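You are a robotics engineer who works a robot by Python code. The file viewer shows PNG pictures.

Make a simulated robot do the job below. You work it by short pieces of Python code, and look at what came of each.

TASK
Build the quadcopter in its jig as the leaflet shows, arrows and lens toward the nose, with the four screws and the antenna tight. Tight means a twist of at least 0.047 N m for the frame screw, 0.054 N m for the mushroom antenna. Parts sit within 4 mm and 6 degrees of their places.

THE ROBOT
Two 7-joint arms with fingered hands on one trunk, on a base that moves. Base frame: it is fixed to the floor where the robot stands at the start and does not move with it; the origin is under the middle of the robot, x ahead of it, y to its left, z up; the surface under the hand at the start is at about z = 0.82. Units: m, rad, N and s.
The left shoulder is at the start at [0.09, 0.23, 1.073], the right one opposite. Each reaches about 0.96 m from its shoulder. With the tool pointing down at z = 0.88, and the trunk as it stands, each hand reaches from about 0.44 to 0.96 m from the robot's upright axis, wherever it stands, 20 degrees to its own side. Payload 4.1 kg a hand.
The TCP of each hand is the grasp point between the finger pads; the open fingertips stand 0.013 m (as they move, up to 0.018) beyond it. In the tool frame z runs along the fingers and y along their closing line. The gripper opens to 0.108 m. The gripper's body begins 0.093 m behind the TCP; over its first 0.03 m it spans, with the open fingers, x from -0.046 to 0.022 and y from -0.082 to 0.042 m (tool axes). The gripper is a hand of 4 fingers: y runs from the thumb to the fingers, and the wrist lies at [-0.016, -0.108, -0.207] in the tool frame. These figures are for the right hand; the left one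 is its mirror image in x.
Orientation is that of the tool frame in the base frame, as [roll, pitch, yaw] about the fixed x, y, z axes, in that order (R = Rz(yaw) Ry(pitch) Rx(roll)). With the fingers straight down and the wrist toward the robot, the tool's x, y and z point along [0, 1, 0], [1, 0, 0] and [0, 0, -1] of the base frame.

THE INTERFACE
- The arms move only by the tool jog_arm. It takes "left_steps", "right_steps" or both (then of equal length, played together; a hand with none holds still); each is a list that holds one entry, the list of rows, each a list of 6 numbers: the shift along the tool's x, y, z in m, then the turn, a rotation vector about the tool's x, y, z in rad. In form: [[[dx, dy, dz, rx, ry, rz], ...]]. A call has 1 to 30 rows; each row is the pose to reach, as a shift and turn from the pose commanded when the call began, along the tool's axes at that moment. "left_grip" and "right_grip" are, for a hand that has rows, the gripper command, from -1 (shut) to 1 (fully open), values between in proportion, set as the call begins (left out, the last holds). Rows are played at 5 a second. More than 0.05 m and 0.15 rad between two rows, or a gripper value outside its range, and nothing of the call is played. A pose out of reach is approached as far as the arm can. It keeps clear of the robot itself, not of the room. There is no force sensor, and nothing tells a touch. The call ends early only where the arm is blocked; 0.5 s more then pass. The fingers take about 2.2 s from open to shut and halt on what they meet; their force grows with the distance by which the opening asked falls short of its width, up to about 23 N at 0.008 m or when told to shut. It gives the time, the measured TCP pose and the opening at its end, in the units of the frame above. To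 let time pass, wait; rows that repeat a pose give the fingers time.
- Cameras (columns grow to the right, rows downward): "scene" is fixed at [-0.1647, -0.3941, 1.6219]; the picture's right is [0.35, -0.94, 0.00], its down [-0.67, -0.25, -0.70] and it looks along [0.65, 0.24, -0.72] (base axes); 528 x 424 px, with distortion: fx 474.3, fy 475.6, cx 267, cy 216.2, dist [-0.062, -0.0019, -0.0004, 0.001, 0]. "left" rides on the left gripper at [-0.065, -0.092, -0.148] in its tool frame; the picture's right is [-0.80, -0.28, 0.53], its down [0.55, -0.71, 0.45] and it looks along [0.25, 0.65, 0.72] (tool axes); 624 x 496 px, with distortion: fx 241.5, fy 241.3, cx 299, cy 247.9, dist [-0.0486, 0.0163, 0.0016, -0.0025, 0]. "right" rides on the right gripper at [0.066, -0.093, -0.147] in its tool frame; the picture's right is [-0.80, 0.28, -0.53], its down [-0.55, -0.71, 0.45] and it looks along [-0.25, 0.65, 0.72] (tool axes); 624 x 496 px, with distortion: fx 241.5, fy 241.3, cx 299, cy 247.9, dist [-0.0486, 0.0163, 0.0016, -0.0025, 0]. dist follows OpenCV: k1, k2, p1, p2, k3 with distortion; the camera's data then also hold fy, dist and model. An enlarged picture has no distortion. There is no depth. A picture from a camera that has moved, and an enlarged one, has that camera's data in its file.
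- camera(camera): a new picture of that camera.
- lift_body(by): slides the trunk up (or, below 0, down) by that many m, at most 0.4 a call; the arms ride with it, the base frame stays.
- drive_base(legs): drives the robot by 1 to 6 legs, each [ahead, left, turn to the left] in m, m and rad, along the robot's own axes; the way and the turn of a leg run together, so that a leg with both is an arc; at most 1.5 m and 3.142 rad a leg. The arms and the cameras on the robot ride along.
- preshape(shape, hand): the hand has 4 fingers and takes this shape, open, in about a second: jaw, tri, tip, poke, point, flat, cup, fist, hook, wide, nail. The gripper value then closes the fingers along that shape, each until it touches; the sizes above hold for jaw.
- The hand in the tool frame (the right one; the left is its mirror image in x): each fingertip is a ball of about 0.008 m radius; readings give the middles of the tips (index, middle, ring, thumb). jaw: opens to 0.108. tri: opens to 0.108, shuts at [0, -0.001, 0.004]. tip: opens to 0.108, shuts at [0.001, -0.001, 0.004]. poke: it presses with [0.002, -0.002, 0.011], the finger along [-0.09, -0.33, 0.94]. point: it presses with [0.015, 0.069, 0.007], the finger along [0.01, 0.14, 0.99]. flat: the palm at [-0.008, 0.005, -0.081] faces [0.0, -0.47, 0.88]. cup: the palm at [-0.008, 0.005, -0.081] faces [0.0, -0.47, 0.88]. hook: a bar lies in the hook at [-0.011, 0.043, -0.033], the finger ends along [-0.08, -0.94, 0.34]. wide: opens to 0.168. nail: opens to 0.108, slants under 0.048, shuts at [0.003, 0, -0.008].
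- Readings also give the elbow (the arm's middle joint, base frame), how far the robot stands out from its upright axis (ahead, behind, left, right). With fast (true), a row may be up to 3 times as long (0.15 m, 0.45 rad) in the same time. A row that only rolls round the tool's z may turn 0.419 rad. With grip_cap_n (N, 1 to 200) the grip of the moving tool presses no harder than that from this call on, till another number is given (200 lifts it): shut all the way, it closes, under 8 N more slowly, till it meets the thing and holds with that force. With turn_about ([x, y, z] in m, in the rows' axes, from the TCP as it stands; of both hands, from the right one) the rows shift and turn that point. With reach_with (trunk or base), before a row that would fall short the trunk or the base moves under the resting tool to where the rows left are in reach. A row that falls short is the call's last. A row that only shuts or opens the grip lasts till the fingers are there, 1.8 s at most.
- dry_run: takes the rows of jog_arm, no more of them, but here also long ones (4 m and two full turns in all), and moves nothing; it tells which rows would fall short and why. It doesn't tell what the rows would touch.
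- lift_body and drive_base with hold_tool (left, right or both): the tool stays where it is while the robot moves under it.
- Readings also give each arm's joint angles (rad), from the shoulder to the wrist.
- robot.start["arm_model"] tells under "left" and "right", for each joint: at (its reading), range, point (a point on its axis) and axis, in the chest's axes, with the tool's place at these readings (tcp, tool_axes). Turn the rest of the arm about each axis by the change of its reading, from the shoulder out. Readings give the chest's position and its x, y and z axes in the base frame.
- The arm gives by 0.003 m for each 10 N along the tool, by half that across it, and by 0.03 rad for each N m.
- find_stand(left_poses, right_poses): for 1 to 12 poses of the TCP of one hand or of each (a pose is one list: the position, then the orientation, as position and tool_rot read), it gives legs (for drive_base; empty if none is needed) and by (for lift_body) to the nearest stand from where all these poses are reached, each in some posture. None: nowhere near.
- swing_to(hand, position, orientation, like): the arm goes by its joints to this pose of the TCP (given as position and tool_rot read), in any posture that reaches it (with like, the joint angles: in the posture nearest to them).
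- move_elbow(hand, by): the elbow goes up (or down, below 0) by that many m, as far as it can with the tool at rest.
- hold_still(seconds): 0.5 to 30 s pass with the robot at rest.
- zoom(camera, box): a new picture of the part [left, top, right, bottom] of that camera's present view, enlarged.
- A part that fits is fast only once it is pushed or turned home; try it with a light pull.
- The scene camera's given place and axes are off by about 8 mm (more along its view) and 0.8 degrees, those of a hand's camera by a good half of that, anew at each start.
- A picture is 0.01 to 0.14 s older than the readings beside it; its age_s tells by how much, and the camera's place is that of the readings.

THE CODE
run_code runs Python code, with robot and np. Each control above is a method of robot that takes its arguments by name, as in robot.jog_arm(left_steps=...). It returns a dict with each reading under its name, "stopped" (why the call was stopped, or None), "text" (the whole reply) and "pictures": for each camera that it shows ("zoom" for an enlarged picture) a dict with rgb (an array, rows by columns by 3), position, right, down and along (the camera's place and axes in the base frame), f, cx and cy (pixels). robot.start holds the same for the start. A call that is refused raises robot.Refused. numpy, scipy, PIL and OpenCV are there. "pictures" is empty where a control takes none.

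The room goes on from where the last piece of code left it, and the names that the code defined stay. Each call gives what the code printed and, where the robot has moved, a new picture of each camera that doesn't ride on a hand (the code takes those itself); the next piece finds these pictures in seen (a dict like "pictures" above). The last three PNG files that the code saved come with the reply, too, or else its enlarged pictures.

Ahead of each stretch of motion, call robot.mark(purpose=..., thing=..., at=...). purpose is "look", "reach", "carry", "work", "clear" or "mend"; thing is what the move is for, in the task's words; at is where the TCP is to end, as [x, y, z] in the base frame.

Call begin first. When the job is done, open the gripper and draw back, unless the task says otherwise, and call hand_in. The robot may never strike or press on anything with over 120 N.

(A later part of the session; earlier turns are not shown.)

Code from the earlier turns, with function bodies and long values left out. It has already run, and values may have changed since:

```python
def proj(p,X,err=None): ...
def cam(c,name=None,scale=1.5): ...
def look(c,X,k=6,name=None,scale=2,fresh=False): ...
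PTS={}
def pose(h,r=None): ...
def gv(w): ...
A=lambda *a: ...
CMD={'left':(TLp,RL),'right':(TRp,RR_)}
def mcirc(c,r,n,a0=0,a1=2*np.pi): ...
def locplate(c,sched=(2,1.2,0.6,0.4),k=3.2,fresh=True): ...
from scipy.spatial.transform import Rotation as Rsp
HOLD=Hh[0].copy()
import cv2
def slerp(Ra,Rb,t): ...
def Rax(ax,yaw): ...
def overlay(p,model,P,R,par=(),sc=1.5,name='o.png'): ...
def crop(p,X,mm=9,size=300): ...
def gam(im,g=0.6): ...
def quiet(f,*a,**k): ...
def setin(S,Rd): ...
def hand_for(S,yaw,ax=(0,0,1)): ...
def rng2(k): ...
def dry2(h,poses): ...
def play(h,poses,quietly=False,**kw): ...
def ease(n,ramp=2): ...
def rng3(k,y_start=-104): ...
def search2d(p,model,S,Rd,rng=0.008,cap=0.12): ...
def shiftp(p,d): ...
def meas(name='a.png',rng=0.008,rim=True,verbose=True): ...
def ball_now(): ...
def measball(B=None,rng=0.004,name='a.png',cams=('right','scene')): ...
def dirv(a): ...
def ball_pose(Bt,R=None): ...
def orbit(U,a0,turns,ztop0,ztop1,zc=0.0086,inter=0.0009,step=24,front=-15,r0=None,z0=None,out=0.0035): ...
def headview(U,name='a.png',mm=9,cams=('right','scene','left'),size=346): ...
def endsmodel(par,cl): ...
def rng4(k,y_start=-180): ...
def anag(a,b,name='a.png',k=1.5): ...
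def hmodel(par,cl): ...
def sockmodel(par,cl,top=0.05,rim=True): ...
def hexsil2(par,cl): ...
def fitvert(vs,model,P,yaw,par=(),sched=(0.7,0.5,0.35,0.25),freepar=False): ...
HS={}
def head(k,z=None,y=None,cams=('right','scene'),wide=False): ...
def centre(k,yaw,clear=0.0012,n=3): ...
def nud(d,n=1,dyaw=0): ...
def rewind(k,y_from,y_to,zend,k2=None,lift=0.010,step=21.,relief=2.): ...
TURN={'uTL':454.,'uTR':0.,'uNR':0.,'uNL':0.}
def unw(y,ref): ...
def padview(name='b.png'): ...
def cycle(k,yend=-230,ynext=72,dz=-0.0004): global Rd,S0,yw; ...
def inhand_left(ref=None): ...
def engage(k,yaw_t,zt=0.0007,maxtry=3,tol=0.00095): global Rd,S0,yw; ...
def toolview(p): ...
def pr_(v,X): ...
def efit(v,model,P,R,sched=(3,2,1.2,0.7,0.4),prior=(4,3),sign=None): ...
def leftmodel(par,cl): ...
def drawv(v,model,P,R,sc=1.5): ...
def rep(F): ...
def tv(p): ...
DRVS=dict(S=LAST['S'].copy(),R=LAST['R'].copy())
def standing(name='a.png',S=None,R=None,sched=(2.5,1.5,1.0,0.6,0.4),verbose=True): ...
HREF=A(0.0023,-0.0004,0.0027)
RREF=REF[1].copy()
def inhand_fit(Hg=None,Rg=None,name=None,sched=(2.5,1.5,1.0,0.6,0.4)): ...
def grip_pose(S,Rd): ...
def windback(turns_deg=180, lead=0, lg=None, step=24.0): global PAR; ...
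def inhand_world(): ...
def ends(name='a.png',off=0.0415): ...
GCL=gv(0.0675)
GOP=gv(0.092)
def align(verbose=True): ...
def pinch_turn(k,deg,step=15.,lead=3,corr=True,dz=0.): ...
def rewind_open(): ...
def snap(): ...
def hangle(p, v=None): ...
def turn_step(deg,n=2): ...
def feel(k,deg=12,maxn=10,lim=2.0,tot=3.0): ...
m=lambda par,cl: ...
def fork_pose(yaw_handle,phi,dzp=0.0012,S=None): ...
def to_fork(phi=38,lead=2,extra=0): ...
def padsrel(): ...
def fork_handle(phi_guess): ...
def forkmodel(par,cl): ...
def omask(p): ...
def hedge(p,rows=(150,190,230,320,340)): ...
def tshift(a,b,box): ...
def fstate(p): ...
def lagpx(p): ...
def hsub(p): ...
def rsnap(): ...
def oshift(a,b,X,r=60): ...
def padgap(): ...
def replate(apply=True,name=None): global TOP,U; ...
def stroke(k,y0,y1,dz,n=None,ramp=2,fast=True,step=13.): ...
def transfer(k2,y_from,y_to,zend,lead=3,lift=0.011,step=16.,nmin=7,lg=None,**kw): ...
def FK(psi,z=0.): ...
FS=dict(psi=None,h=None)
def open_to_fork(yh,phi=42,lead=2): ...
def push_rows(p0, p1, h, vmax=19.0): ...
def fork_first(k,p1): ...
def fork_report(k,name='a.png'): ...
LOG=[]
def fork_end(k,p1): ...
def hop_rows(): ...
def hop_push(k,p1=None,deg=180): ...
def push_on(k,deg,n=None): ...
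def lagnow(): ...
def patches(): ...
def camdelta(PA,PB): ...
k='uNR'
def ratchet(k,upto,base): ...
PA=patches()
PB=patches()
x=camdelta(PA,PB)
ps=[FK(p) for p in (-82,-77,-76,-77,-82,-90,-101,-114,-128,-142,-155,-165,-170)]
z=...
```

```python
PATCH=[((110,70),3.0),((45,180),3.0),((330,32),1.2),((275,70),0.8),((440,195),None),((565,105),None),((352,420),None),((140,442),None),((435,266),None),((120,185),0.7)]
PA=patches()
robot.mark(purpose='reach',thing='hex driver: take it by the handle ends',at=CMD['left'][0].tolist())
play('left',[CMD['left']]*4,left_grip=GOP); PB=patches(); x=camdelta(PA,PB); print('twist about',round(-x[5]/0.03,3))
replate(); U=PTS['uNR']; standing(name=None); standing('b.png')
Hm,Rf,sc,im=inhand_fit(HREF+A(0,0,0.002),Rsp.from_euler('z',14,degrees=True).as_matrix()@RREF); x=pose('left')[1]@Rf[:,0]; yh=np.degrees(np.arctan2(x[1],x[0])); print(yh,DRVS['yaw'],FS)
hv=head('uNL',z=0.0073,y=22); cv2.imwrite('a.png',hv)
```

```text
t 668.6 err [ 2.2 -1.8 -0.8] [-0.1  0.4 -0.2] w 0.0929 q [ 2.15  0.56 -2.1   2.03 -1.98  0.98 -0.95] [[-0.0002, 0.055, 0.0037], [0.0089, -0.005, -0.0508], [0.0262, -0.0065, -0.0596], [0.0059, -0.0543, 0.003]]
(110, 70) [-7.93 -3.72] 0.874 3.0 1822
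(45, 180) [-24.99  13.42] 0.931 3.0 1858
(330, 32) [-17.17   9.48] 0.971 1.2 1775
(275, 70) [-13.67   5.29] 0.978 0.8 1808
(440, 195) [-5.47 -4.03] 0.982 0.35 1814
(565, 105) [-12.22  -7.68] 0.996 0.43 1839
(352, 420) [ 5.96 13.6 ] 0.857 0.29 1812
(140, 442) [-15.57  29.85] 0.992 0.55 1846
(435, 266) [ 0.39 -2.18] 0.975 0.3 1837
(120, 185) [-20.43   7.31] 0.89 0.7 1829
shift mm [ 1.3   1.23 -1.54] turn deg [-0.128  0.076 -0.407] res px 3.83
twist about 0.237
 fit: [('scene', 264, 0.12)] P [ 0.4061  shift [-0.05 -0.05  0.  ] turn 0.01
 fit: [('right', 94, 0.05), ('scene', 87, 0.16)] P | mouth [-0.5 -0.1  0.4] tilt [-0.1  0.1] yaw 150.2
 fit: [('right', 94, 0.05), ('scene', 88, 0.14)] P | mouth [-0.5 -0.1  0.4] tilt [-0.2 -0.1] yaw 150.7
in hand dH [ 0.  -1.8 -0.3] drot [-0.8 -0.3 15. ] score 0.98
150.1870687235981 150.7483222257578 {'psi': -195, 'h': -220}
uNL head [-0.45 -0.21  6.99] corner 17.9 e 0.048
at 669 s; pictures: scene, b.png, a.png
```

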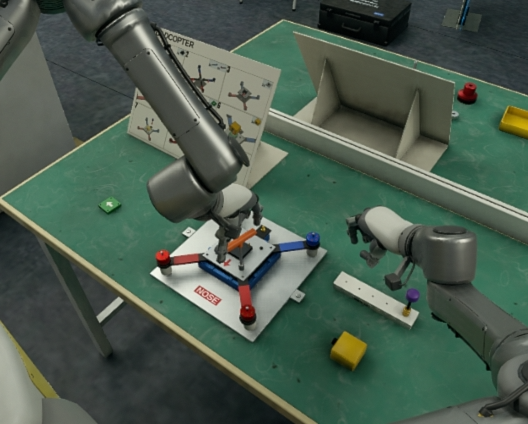

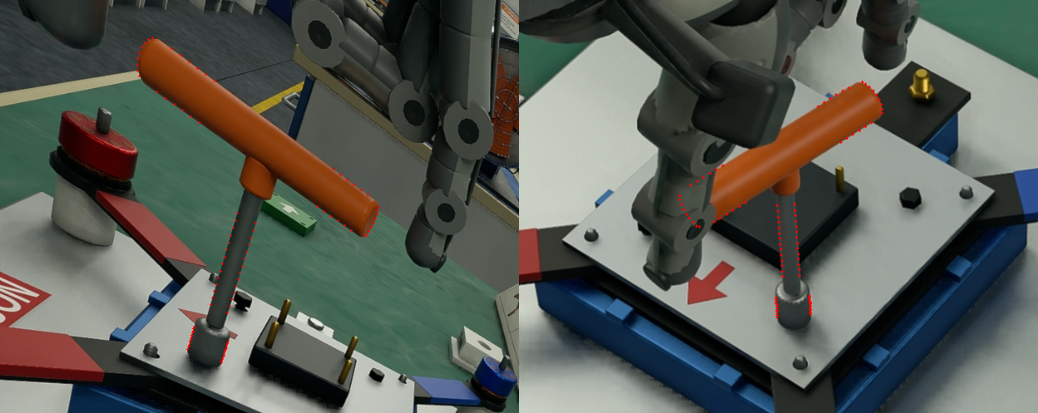

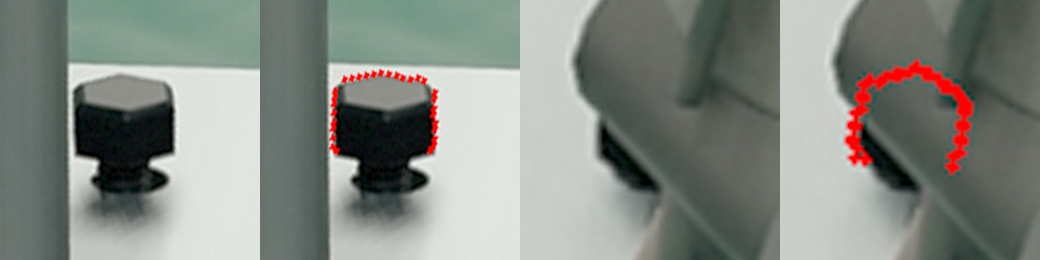

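```python
yh=150.4; DRVS['R']=Rax((0,0,1),yh); Pg,Rg=grip_pose(DRVS['S'],DRVS['R']); P0,R0=CMD['left']
play('left',[(P0+(Pg-P0)*t,slerp(R0,Rg,t)) for t in (0.5,1)]); standing(name=None); dH,rv=align(); inhand_fit(name='b.png')
k='uNL'; HS[k].update(z=0.0071,xy=A(-0.0004,-0.0002),yaw=21.5); YT=51.5
S0,Rd=DRVS['S'],Rax((0,0,1),DRVS['yaw']); setin(S0,Rd); y0=unw(DRVS['yaw'],-210)
Se=PTS[k]+A(*HS[k]['xy'],HS[k]['z']+0.005)
ps=[hand_for(S0+A(0,0,0.012)+(Se-S0-A(0,0,0.012))*t,y0+(YT-y0)*t) for t in np.linspace(0,1,12)]+[hand_for(Se-A(0,0,0.012),y) for y in np.linspace(YT,-228,14)]
dr=dry2('left',ps); print(dr)
if np.abs(dH).max()<0.0016 and abs(rv[2])<0.03 and 'every row' in dr:
    U=PTS[k]
    robot.mark(purpose='carry',thing='hex driver onto the nose left screw',at=hand_for(U+A(0,0,0.0007),YT)[0].tolist())
    transfer(k,y0,YT,HS[k]['z']+0.005,lead=4,lg=GCL,step=20.); print(padgap())
    S0,Rd,yw=meas(rng=0.006)
    hv=head('uNR',z=0.0043,wide=True); cv2.imwrite('b.png',np.vstack([hv,head(k,y=21.5)])); inhand_fit(name='c.png');
```

```text
t 669.5 err [ 1.7 -0.2  1. ] [0.1 0.3 0.1] w 0.0929 q [ 2.15  0.62 -2.12  2.08 -2.12  0.83 -1.1 ] [[-0.0002, 0.055, 0.0037], [0.0089, -0.005, -0.0508], [0.0262, -0.0065, -0.0596], [0.0059, -0.0543, 0.003]]
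 fit: [('right', 94, 0.05), ('scene', 94, 0.12)] P | mouth [-0.6 -0.1  0.4] tilt [-0.2 -0.1] yaw 150.8
align dH [ 0.6 -0.9  0.6] (read [-0.4 -0.8 -0.1] cam [ 1.7 -1.1 -0.1] ) drot [-0.2 -0.2 -0.5]
in hand dH [ 0.5 -2.4 -2.4] drot [-1.8 -0.   0.3] score 0.99
every row is in reach
 t 675.4 err [ 1.4 -0.7  0.3] [ 0.1 -0.2 -0.1] w 0.0695 q [ 1.86  1.01 -2.24  1.81 -0.26  0.68  1.4 ] [[-0.0001, 0.0409, 0.0042], [0.0098, -0.0032, -0.0617], [0.0274, -0.0037, -0.0704], [0.0054, -0.0435, 0.0037]]
(np.float64(84.6), 0.0695)
score 0.98 0.98 0.82 gap 0.4 | mouth-hole [ 1.39  1.17 12.14] tilt [-0.3 -1.4] yaw 50.5 (pred 51.5) | in hand mouth [ 2.5 -2.8 86. ] x [ 0.049 -0.998 -0.039]
uNR head [-0.52 -0.12  4.34] corner 0.1 e 0.041
uNL head [-0.48 -0.21  7.  ] corner 22.2 e 0.047
in hand dH [2.9 3.7 2.7] drot [0.5 1.  0.1] score 0.98
at 675 s; pictures: scene, a.png, b.png, c.png
```

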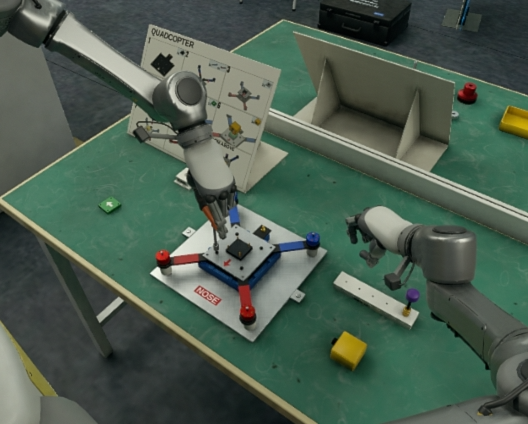

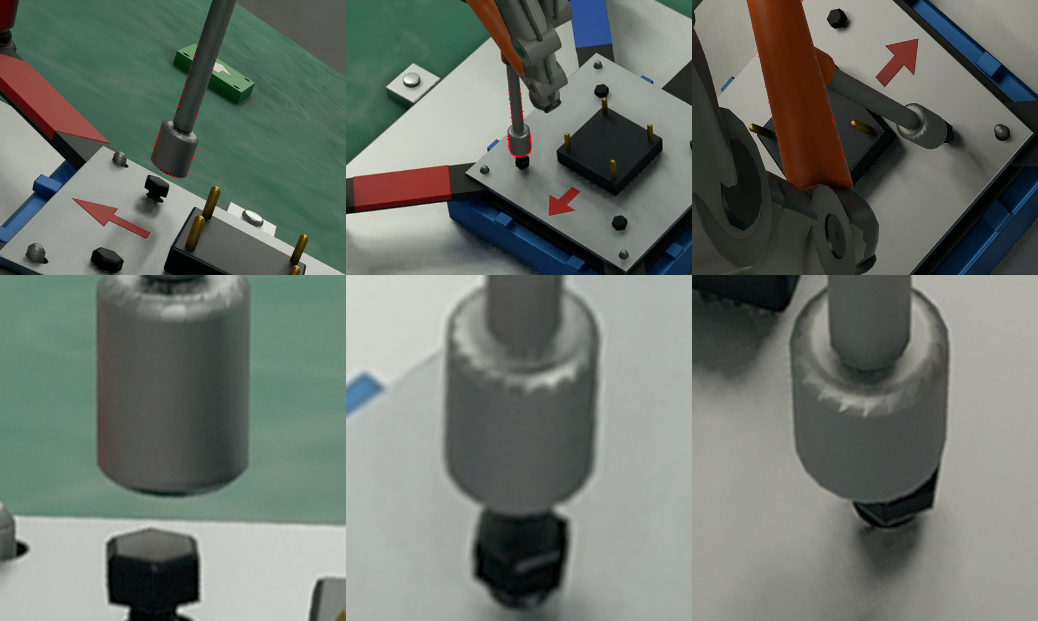

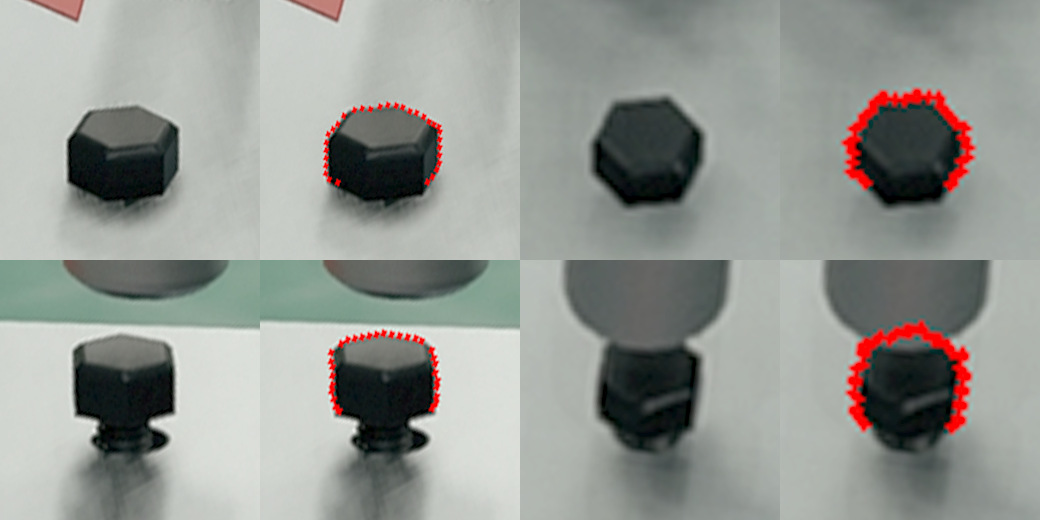

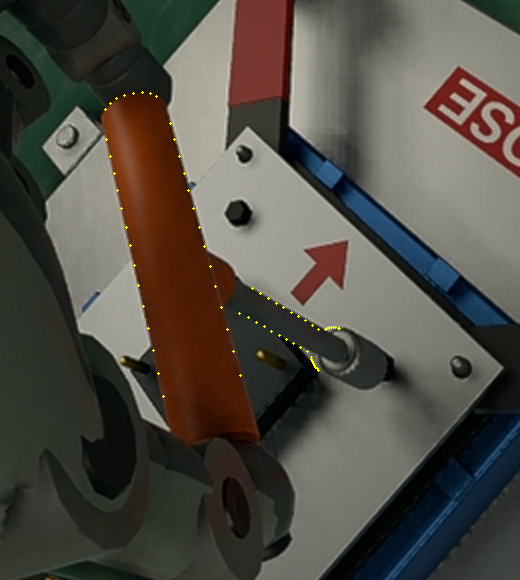

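```python
YT=52.; ok=engage(k,YT); inhand_fit(name='c.png'); print(padgap())
```

```text
t 676.3 err [ 2.8  1.2 -0.9] [ 0.3 -0.1 -0. ] w 0.0705 q [ 1.86  1.02 -2.25  1.83 -0.26  0.64  1.42] [[-0.0001, 0.0409, 0.0042], [0.0095, -0.0025, -0.0626], [0.0264, -0.0036, -0.0713], [0.0046, -0.0417, 0.0027]]
score 0.99 0.98 0.84 gap 0.4 | mouth-hole [0.18 0.31 8.52] tilt [-0.5 -1.3] yaw 52.5 (pred 52.0) | in hand mouth [ 2.4 -0.9 85.1] x [ 0.04  -0.999 -0.035]
 t 677.8 err [ 2.  -0.6  0.8] [ 0.3 -0.1 -0.1] w 0.0683 q [ 1.84  1.   -2.24  1.82 -0.26  0.64  1.4 ] [[-0.0001, 0.0396, 0.0038], [0.0095, -0.0025, -0.0626], [0.0264, -0.0036, -0.0713], [0.0051, -0.0431, 0.0036]]
score 0.96 0.98 0.84 gap 0.7 | mouth-hole [-0.49 -0.11  1.42] tilt [-0.5 -1.6] yaw 52.5 (pred 52.0) | in hand mouth [ 2.  -3.  86.1] x [ 0.033 -0.999 -0.039]
engaged
in hand dH [1.6 0.8 0. ] drot [0.2 0.1 0.4] score 0.99
(np.float64(82.9), 0.0683)
at 678 s; pictures: scene, a.png, c.png
```

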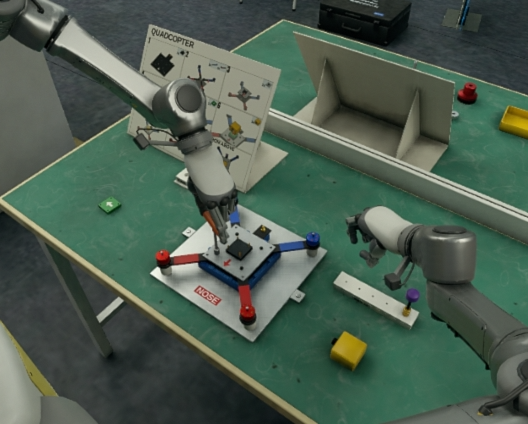

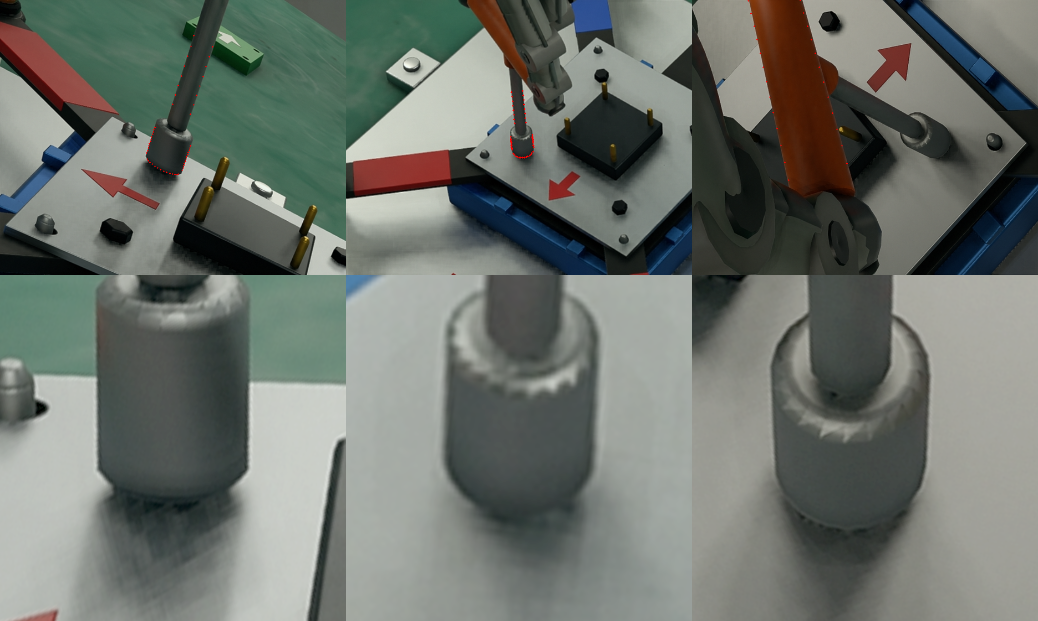

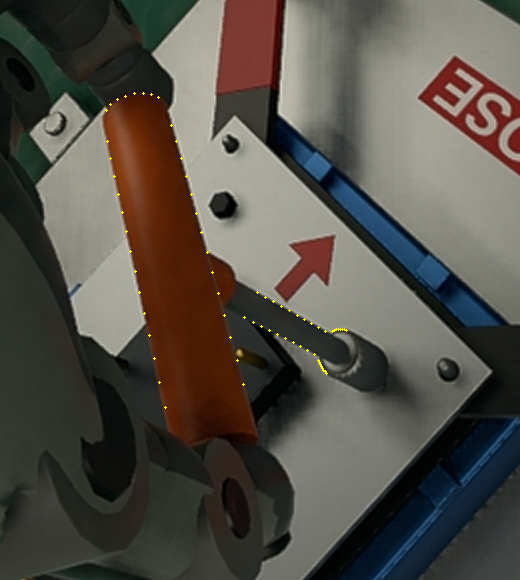

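```python
robot.mark(purpose='work',thing='frame screw, nose left: screw it in with the hex driver',at=CMD['left'][0].tolist())
dz=min(0,U[2]+0.0006-S0[2]); y0=unw(yw,52); stroke(k,y0,-221.5,dz,step=16.); TURN[k]+=y0+221.5-3
S0,Rd,yw=meas(rng=0.004); inhand_fit(name='c.png'); print(padgap())
if np.hypot(*(S0-U)[:2])<0.0012 and S0[2]-U[2]<0.0016 and abs(unw(yw,-221.5)+221.5)<4:
    U=PTS[k]+A(-0.0005,-0.0002,0)
    open_to_fork(-221.5); S,R,y=standing('b.png'); padsrel()
    if np.degrees(np.hypot(*R[:2,2]))<2.5 and abs(unw(y,-41.5)+41.5)<6:
        fork_first(k,-198); z=fork_report(k); standing('b.png'); padsrel(); anag(LOG[0][3],z,'c.png')
```

```text
t 682.3 err [ 1.4 -0.4  0.2] [0.1 0.4 0.2] w 0.0687 q [ 2.12  0.83 -2.21  2.2  -2.37  0.7  -1.24] [[-0.0001, 0.0396, 0.0038], [0.0091, -0.0032, -0.0583], [0.0272, -0.006, -0.0669], [0.0051, -0.0431, 0.0036]]
score 0.96 1.00 0.75 gap 0.5 | mouth-hole [-0.52 -0.11  0.5 ] tilt [-0.1 -0.8] yaw 137.0 (pred 138.5) | in hand mouth [ 2.2 -5.7 85.4] x [ 0.054 -0.997 -0.051]
in hand dH [ 1.  -1.2 -1.8] drot [ 0.8 -0.4  0.9] score 0.99
(np.float64(82.9), 0.0687)
 t 686.6 err [ 1.2 -0.2  0.8] [ 0.2 -0.5 -0.3] w 0.0885 q [ 1.79  0.78 -2.12  1.48 -0.46  1.29  0.89] [[-0.0001, 0.0518, 0.0034], [0.0085, -0.0036, -0.0506], [0.0265, -0.0071, -0.0606], [0.0059, -0.0515, 0.0022]]
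 fit: [('right', 94, 0.07), ('scene', 81, 0.08)] P | mouth [-0.1 -0.2  0.5] tilt [-0.1  0.3] yaw -42.7
pads [-37.2 -35.9   2.2] [39.3 33.8  1.6]
 t 691.7 err [ 2.  -0.1  0.1] [-0.3  0.3  0.2] w 0.0456 q [ 2.09  0.77 -2.11  2.16 -2.13  0.98 -1.04] [[-0.0006, 0.0314, 0.0038], [0.0085, -0.0036, -0.0506], [0.0265, -0.0071, -0.0606], [0.0032, -0.0319, 0.0028]]
turn 452 edges [298.5 269.2] lag 29.3 (0, -1, 0.94) (0, -1, 0.66) (np.float64(63.4), 0.0456)
 fit: [('right', 82, 0.06), ('scene', 86, 0.07)] P | mouth [-1.9 -1.2  0.2] tilt [0. 0.] yaw 137.8
pads [-31.1 -14.7   1.3] [27.4  9.9  0.9]
at 693 s; pictures: scene, a.png, b.png, c.png
```

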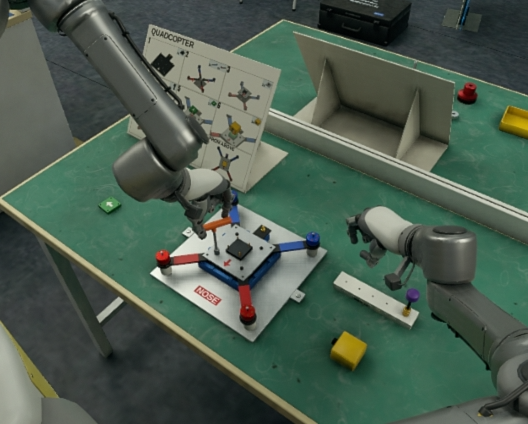

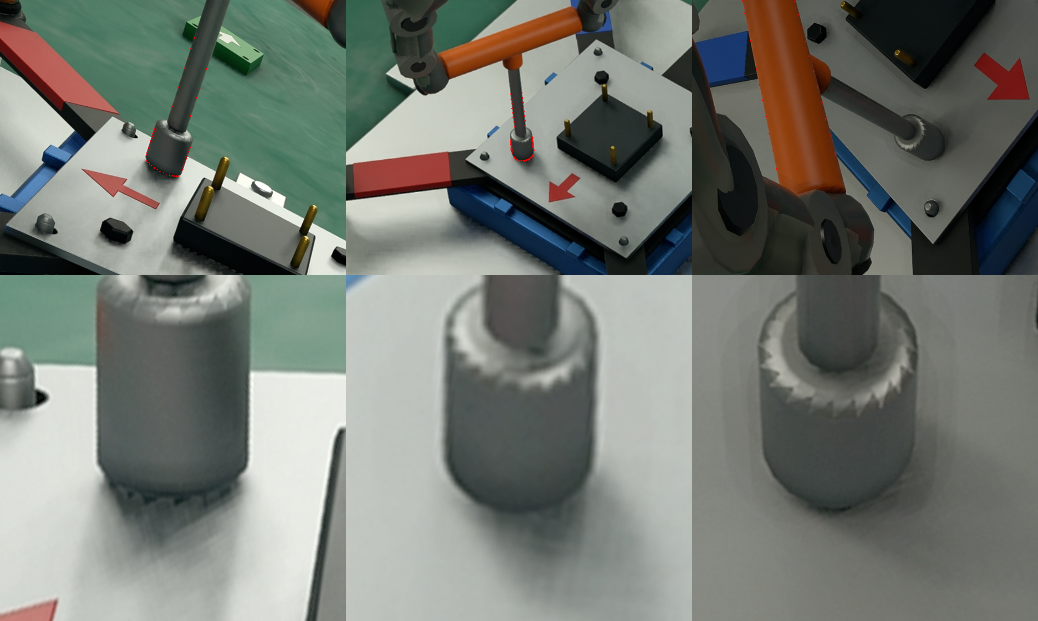

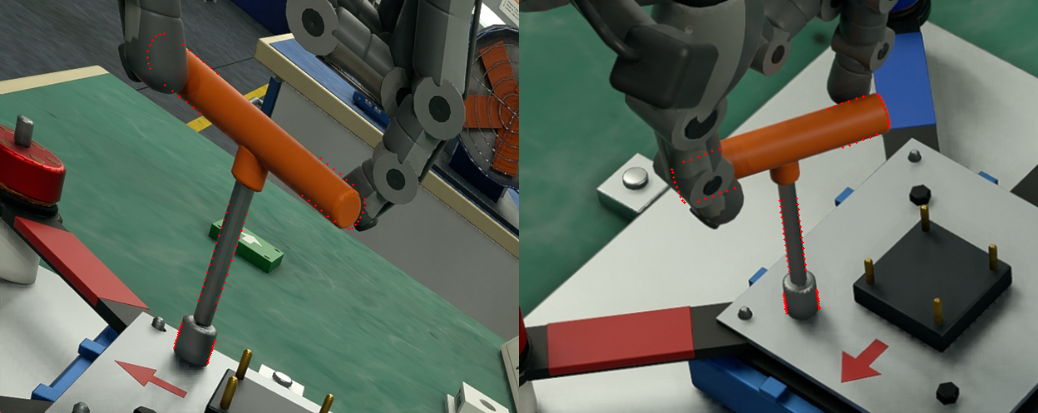

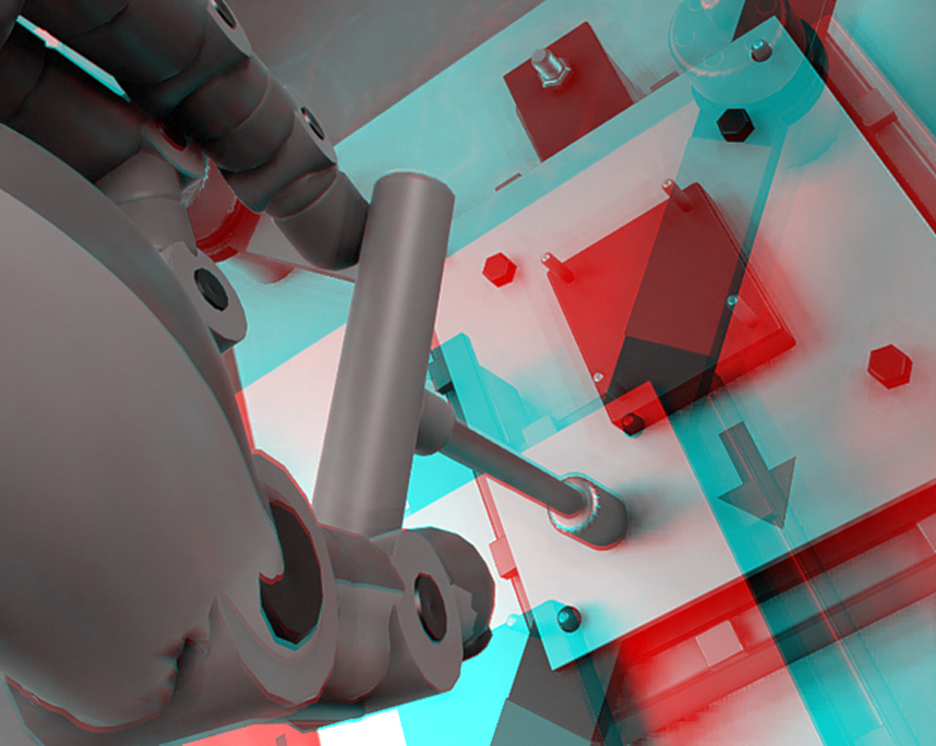

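```python
if ratchet(k,1540,29.3):
    hop_push(k,deg=130); z=fork_report(k)
    while FS['psi']>-205 and lagnow()>12.5:
        push_on(k,25); z=fork_report(k)
standing('b.png'); anag(LOG[0][3],z); cam('left','c.png',1.2); print(FS)
```

```text
t 700.9 turn 632 edges [298.  268.6] lag 29.4 (0, -1, 0.94) (0, -1, 0.63) (np.float64(64.7), 0.0456)
t 707.0 turn 812 edges [297.8 271.4] lag 26.4 (0, -1, 0.94) (0, -1, 0.62) (np.float64(64.7), 0.0458)
t 712.5 turn 992 edges [295.3 266.7] lag 28.6 (0, -1, 0.94) (0, -1, 0.62) (np.float64(64.7), 0.0458)
t 718.0 turn 1172 edges [297.4 268.7] lag 28.7 (0, -1, 0.94) (0, -1, 0.59) (np.float64(64.7), 0.0458)
t 723.3 turn 1352 edges [297.1 268. ] lag 29.1 (0, -1, 0.94) (0, -1, 0.59) (np.float64(64.7), 0.0458)
t 728.8 turn 1532 edges [295.8 267.8] lag 28.0 (0, -1, 0.94) (0, -1, 0.61) (np.float64(64.7), 0.0458)
t 733.7 turn 1662 edges [287.2 273.8] lag 13.4 (1, 6, 0.96) (-5, -1, 0.92) (np.float64(64.2), 0.0499)
t 734.8 turn 1687 edges [287.3 273.5] lag 13.8 (-1, -9, 0.97) (-5, 3, 0.91) (np.float64(60.9), 0.0453)
t 736.1 turn 1712 edges [285.4 274.3] lag 11.2 (-1, -5, 0.94) (-6, 1, 0.62) (np.float64(61.8), 0.0467)
 fit: [('right', 88, 0.05), ('scene', 90, 0.04)] P | mouth [-0.1 -0.2  0.3] tilt [0.1 0. ] yaw 141.9
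{'psi': -198, 'h': -223}
at 736 s; pictures: scene, b.png, a.png, c.png
```

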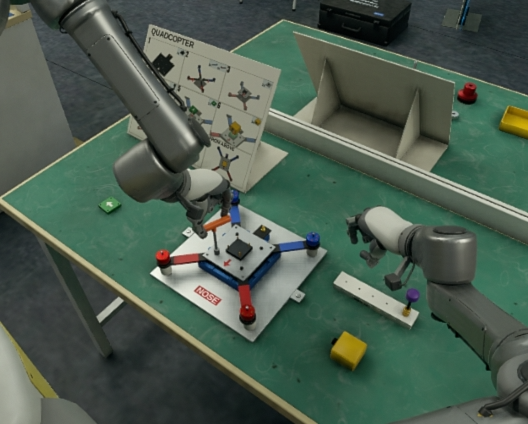

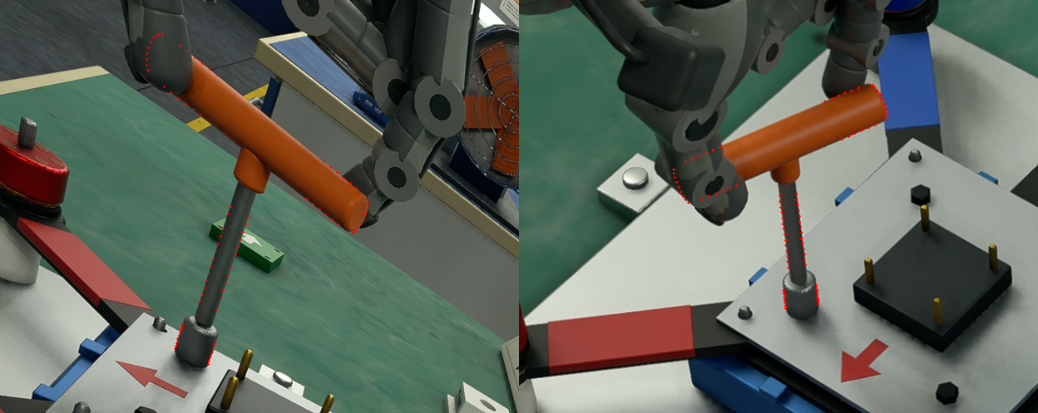

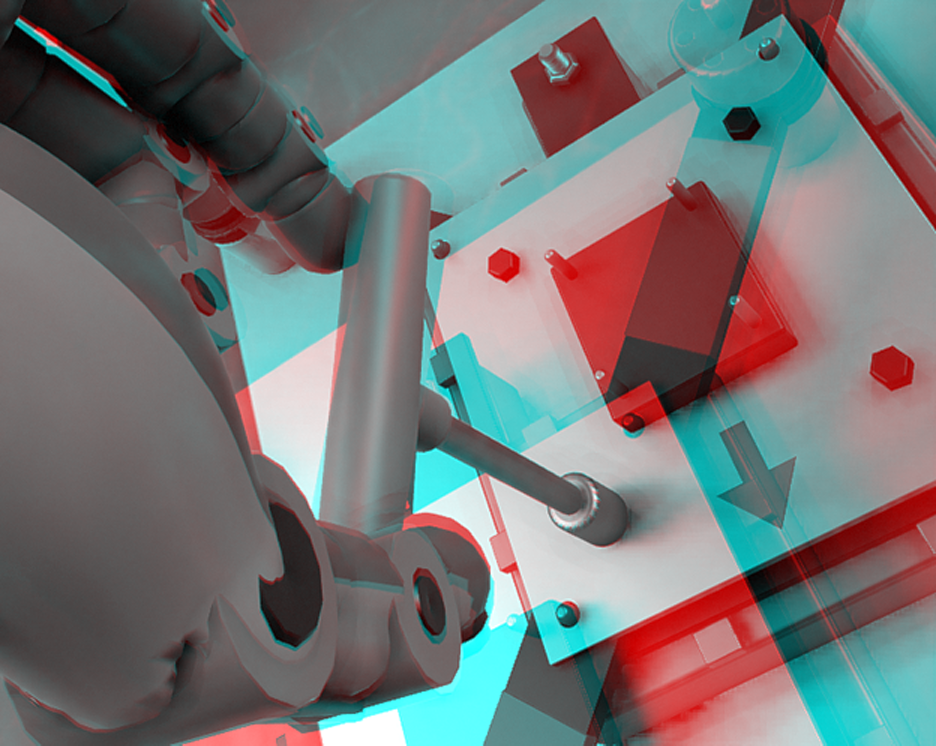

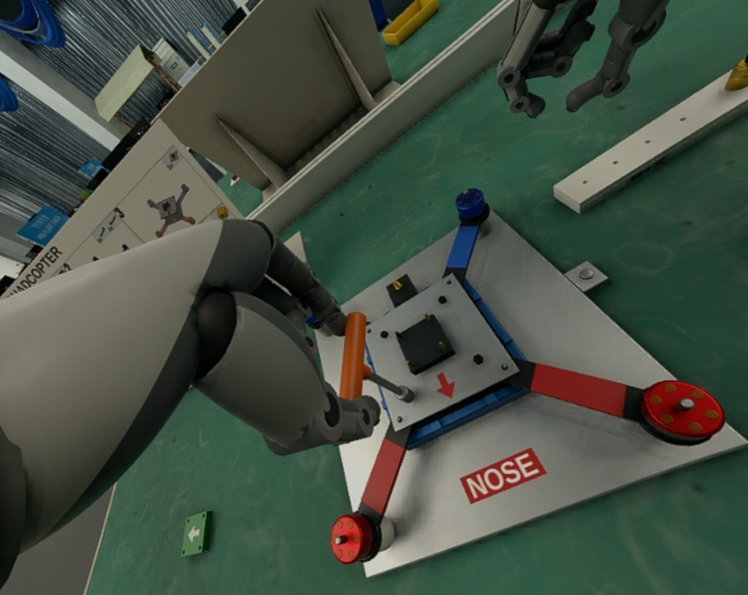

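```python
PATCH=[((110,70),3.0),((42,185),3.0),((335,32),1.2),((275,60),0.8),((485,155),None),((418,395),None),((165,445),None),((488,228),None),((130,170),0.7),((392,170),0.33)]
PA=patches()
robot.mark(purpose='reach',thing='hex driver: take it by the handle ends',at=CMD['left'][0].tolist())
play('left',[CMD['left']]*4,left_grip=GOP); PB=patches(); x=camdelta(PA,PB); print('twist about',round(-x[5]/0.03,3))
replate(); U=PTS['uNL']; standing(name=None); standing('b.png')
Hm,Rf,sc,im=inhand_fit(HREF+A(0,0,0.002),Rsp.from_euler('z',14,degrees=True).as_matrix()@RREF); x=pose('left')[1]@Rf[:,0]; yh=np.degrees(np.arctan2(x[1],x[0])); print(yh,DRVS['yaw'],FS)
print(HOLD)
```

```text
t 737.6 err [0.5 0.5 0.9] [-0.3  0.3  0. ] w 0.0891 q [ 2.13  0.74 -2.15  2.15 -2.12  0.95 -1.  ] [[-0.0002, 0.0542, 0.0034], [0.009, -0.0041, -0.0509], [0.0271, -0.008, -0.0597], [0.0063, -0.0542, 0.0014]]
(110, 70) [-27.99  26.69] 0.979 3.0 1822
(42, 185) [-32.11  27.71] 0.889 3.0 1859
(335, 32) [-30.14  18.79] 0.983 1.2 1773
(275, 60) [-24.8   15.43] 0.967 0.8 1800
(485, 155) [-25.39  -6.27] 0.977 0.38 1776
(418, 395) [ 5.37 -4.29] 0.929 0.27 1810
(165, 445) [-8.29 35.54] 0.973 0.49 1839
(488, 228) [-16.18 -10.65] 0.989 0.32 1787
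(130, 170) [-22.55  16.42] 0.923 0.7 1831
(392, 170) [-18.6   -0.27] 0.99 0.33 1851
shift mm [-0.02  1.54 -0.88] turn deg [-0.035  0.054 -0.813] res px 0.8
twist about 0.473
 fit: [('scene', 283, 0.08)] P [ 0.4062  shift [ 0.01 -0.04 -0.  ] turn -0.01
 fit: [('right', 93, 0.05), ('scene', 88, 0.04)] P | mouth [-0.6 -0.3  0.3] tilt [-0.1  0.1] yaw 147.9
 fit: [('right', 94, 0.05), ('scene', 88, 0.05)] P | mouth [-0.6 -0.3  0.3] tilt [-0.1  0.1] yaw 147.9
in hand dH [ 0.9 -0.2  2. ] drot [-0.4 -0.7 14.3] score 0.99
147.6490170124795 147.900890137059 {'psi': -198, 'h': -223}
[0.6076 0.1167 0.8417]
at 738 s; pictures: scene, b.png
```

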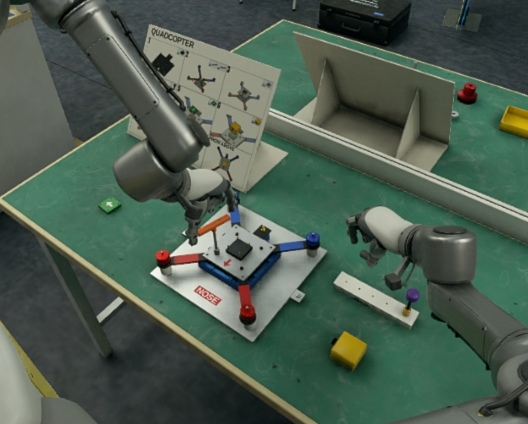

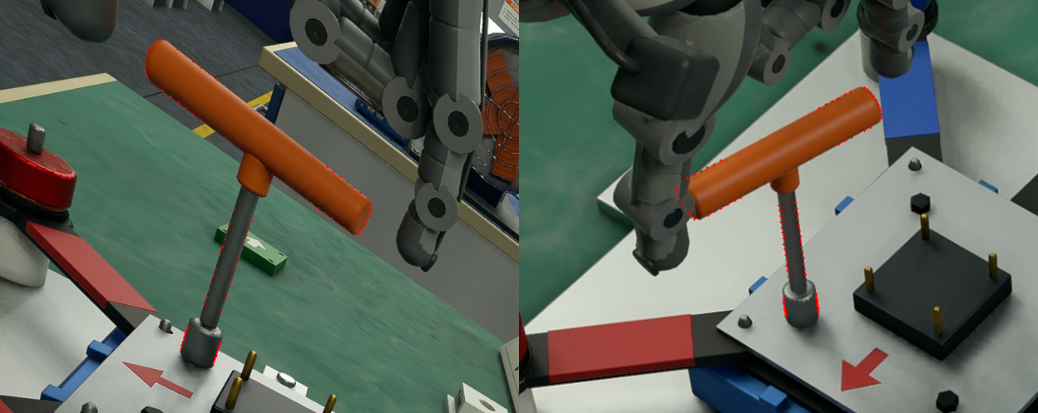

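```python
cam('right'); quiet(locplate,'right')
def holefit(c):
    p=look(c,HOLD+A(0,0,0.01),6); m=lambda par,cl: mcirc([0,0,0],0.0073,40)
    d,s=search2d(p,m,HOLD,np.eye(3),0.005); print(c,d,s); return p,d,overlay(shiftp(p,d),m,HOLD,np.eye(3),sc=1,name=None)
hf={c:holefit(c) for c in ('right','scene')}
cv2.imwrite('a.png',np.hstack([cv2.resize(hf[c][2],(624,496)) for c in hf]))
```

```text
right [-1. -5.] 0.9780228759676204
scene [1. 2.] 0.3443763697639397
at 738 s; pictures: a.png
```

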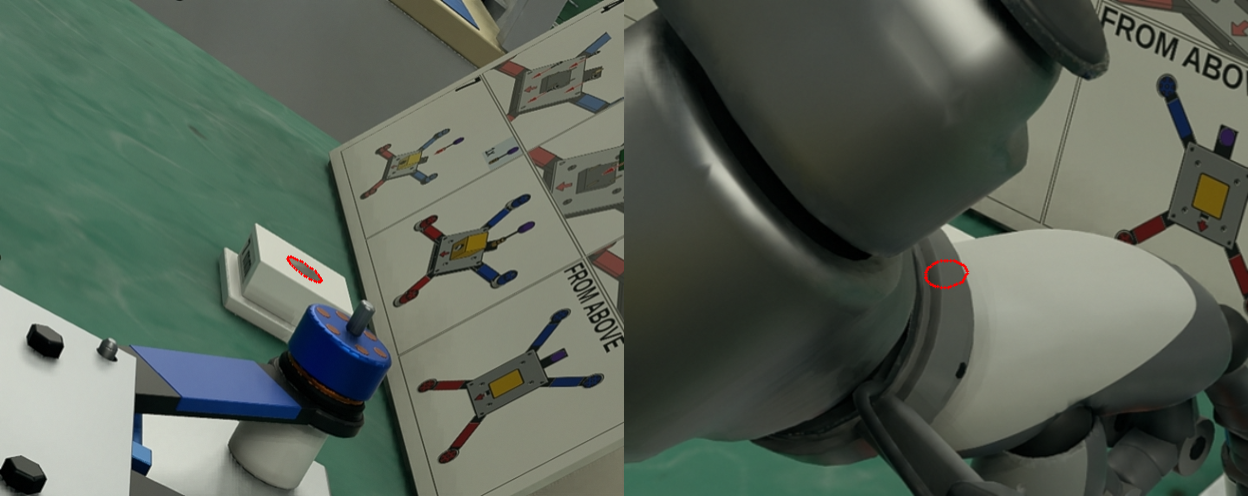

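```python
yh=147.8; DRVS['R']=Rax((0,0,1),yh); Pg,Rg=grip_pose(DRVS['S'],DRVS['R']); P0,R0=CMD['left']
play('left',[(P0+(Pg-P0)*t,slerp(R0,Rg,t)) for t in (0.5,1)]); standing(name=None); dH,rv=align(); inhand_fit(name='b.png')
S0,Rd=DRVS['S'],Rax((0,0,1),DRVS['yaw']); setin(S0,Rd); y0=unw(DRVS['yaw'],-210); YT=-96.
ps=[(CMD['left'][0].copy(),CMD['left'][1].copy())]*4+[hand_for(S0+A(0,0,z),y0) for z in (0.003,0.009,0.018)]
Se=HOLD+A(0,0,0.014); St=S0+A(0,0,0.018); n=14
for t in ease(n,3):
    Sp=St+(Se-St)*min(1,t/0.93); Sp[2]=St[2]+(0.897-St[2])*min(1,t/0.08)+(Se[2]-0.897)*np.clip((t-0.6)/0.4,0,1)**1.5
    ps.append(hand_for(Sp,y0+(YT-y0)*t))
dr=dry2('left',ps); print(dr)
if np.abs(dH).max()<0.0016 and abs(rv[2])<0.03 and 'every row' in dr:
    robot.mark(purpose='carry',thing='hex driver back to its stand',at=hand_for(A(*HOLD[:2],0.827),YT)[0].tolist())
    play('left',ps,fast=True,left_grip=GCL); print(padgap()); inhand_fit(name='c.png')
    cam('right'); quiet(locplate,'right'); hf={c:holefit(c) for c in ('right','scene')}
    cv2.imwrite('a.png',np.hstack([cv2.resize(hf[c][2],(624,496)) for c in hf]))
    cv2.imwrite('b.png',np.vstack([head(k_,z=0.0043,wide=True) for k_ in ('uNL','uTL')]))
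```

```text
t 738.4 err [1.6 0.8 0.4] [0.2 0.4 0. ] w 0.0891 q [ 2.13  0.8  -2.18  2.18 -2.24  0.79 -1.17] [[-0.0002, 0.0542, 0.0034], [0.009, -0.0041, -0.0509], [0.0271, -0.008, -0.0597], [0.0063, -0.0542, 0.0014]]
 fit: [('right', 94, 0.07), ('scene', 94, 0.05)] P | mouth [-0.7 -0.3  0.3] tilt [-0.1  0.1] yaw 147.9
align dH [ 0.2 -0.1  0. ] (read [-0.9 -0.4 -0.7] cam [ 1.3  0.2 -0.7] ) drot [-0.4 -0.5 -0.2]
in hand dH [ 1.  -0.4 -1.5] drot [-1.5 -0.2  0.2] score 0.99
every row is in reach
 t 743.5 err [0.3 1.1 0.5] [-0.2 -0.   0. ] w 0.0679 q [ 1.78  0.83 -2.17  1.15 -1.41  1.53 -0.78] [[-0.0004, 0.041, 0.004], [0.0086, -0.004, -0.0634], [0.0272, -0.0042, -0.0709], [0.0044, -0.0426, 0.0029]]
(np.float64(83.7), 0.0679)
in hand dH [ 0.9  0.8 -0.3] drot [-0.8  0.2  0.5] score 0.97
right [-2. -5.] 0.962334210012778
scene [-1.  0.] 0.9824277725287001
uNL head [-0.48 -0.22  4.27] corner 59.8 e 0.041
uTL head [-0.6  -0.08  4.41] corner 21.3 e 0.045
at 743 s; pictures: scene, c.png, a.png, b.png
```

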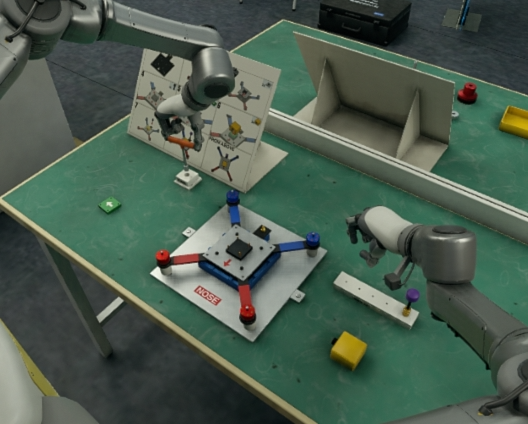

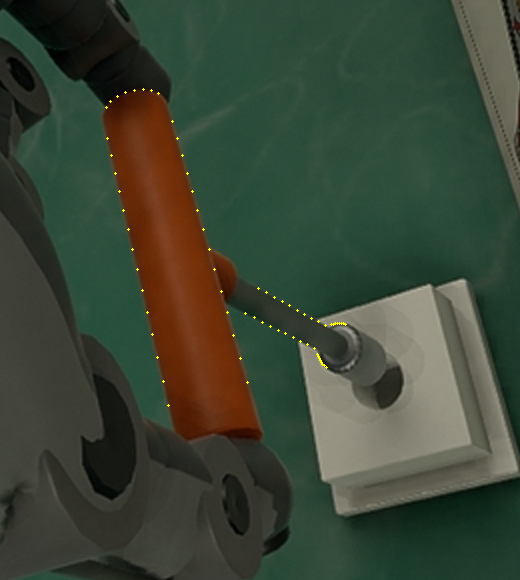

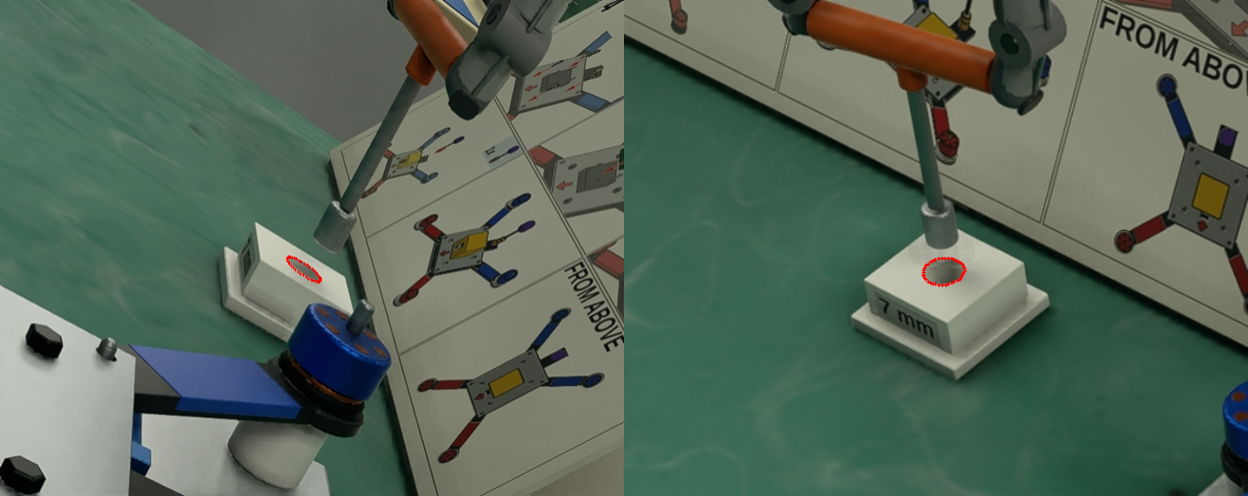

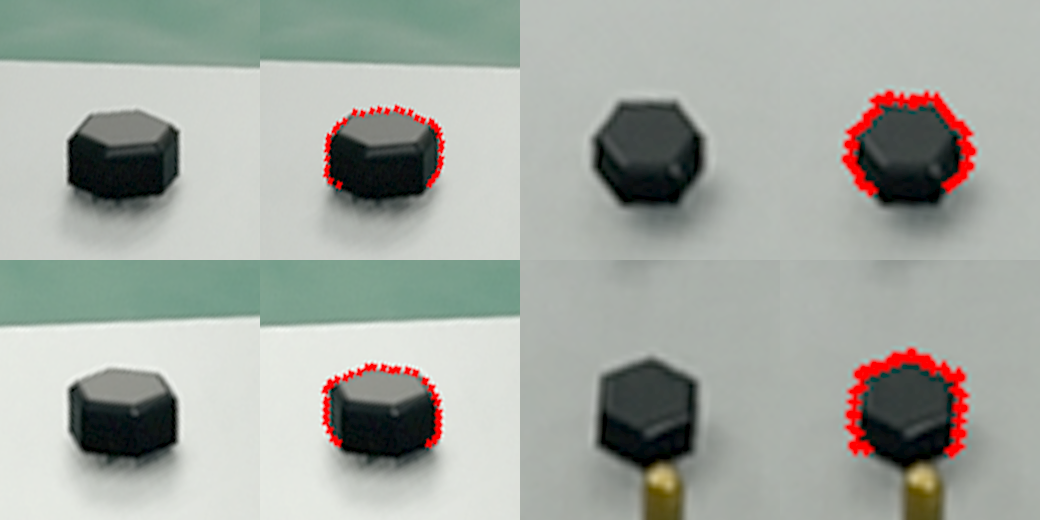

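```python
cv2.imwrite('b.png',np.vstack([head(k_,z=0.0043,wide=True) for k_ in ('uTR','uNR')]))
tiles=[]
for i,(k_,tn,hs,z) in enumerate(LOG):
    for kk in ('uTL','uTR','uNR'):
        if kk==k_: continue
        X=PTS[kk]+A(0,0,0.003); uv=proj(z,X)
        if kk=='uTL' and 20<uv[0]<600 and 20<uv[1]<480: 
            im=gam(crop(z,X,9,130),0.6).copy(); cv2.putText(im,'%s %d'%(k_,tn),(2,12),0,0.4,(0,0,255),1); tiles.append(im)
print(len(tiles))
while len(tiles)%8: tiles.append(np.zeros_like(tiles[0]))
cv2.imwrite('a.png',np.vstack([np.hstack(tiles[i:i+8]) for i in range(0,len(tiles),8)]))
```

```text
uTR head [-0.6   0.06  4.52] corner 37.1 e 0.049
uNR head [-0.5  -0.09  4.35] corner 5.8 e 0.042
36
at 743 s; pictures: b.png, a.png
```

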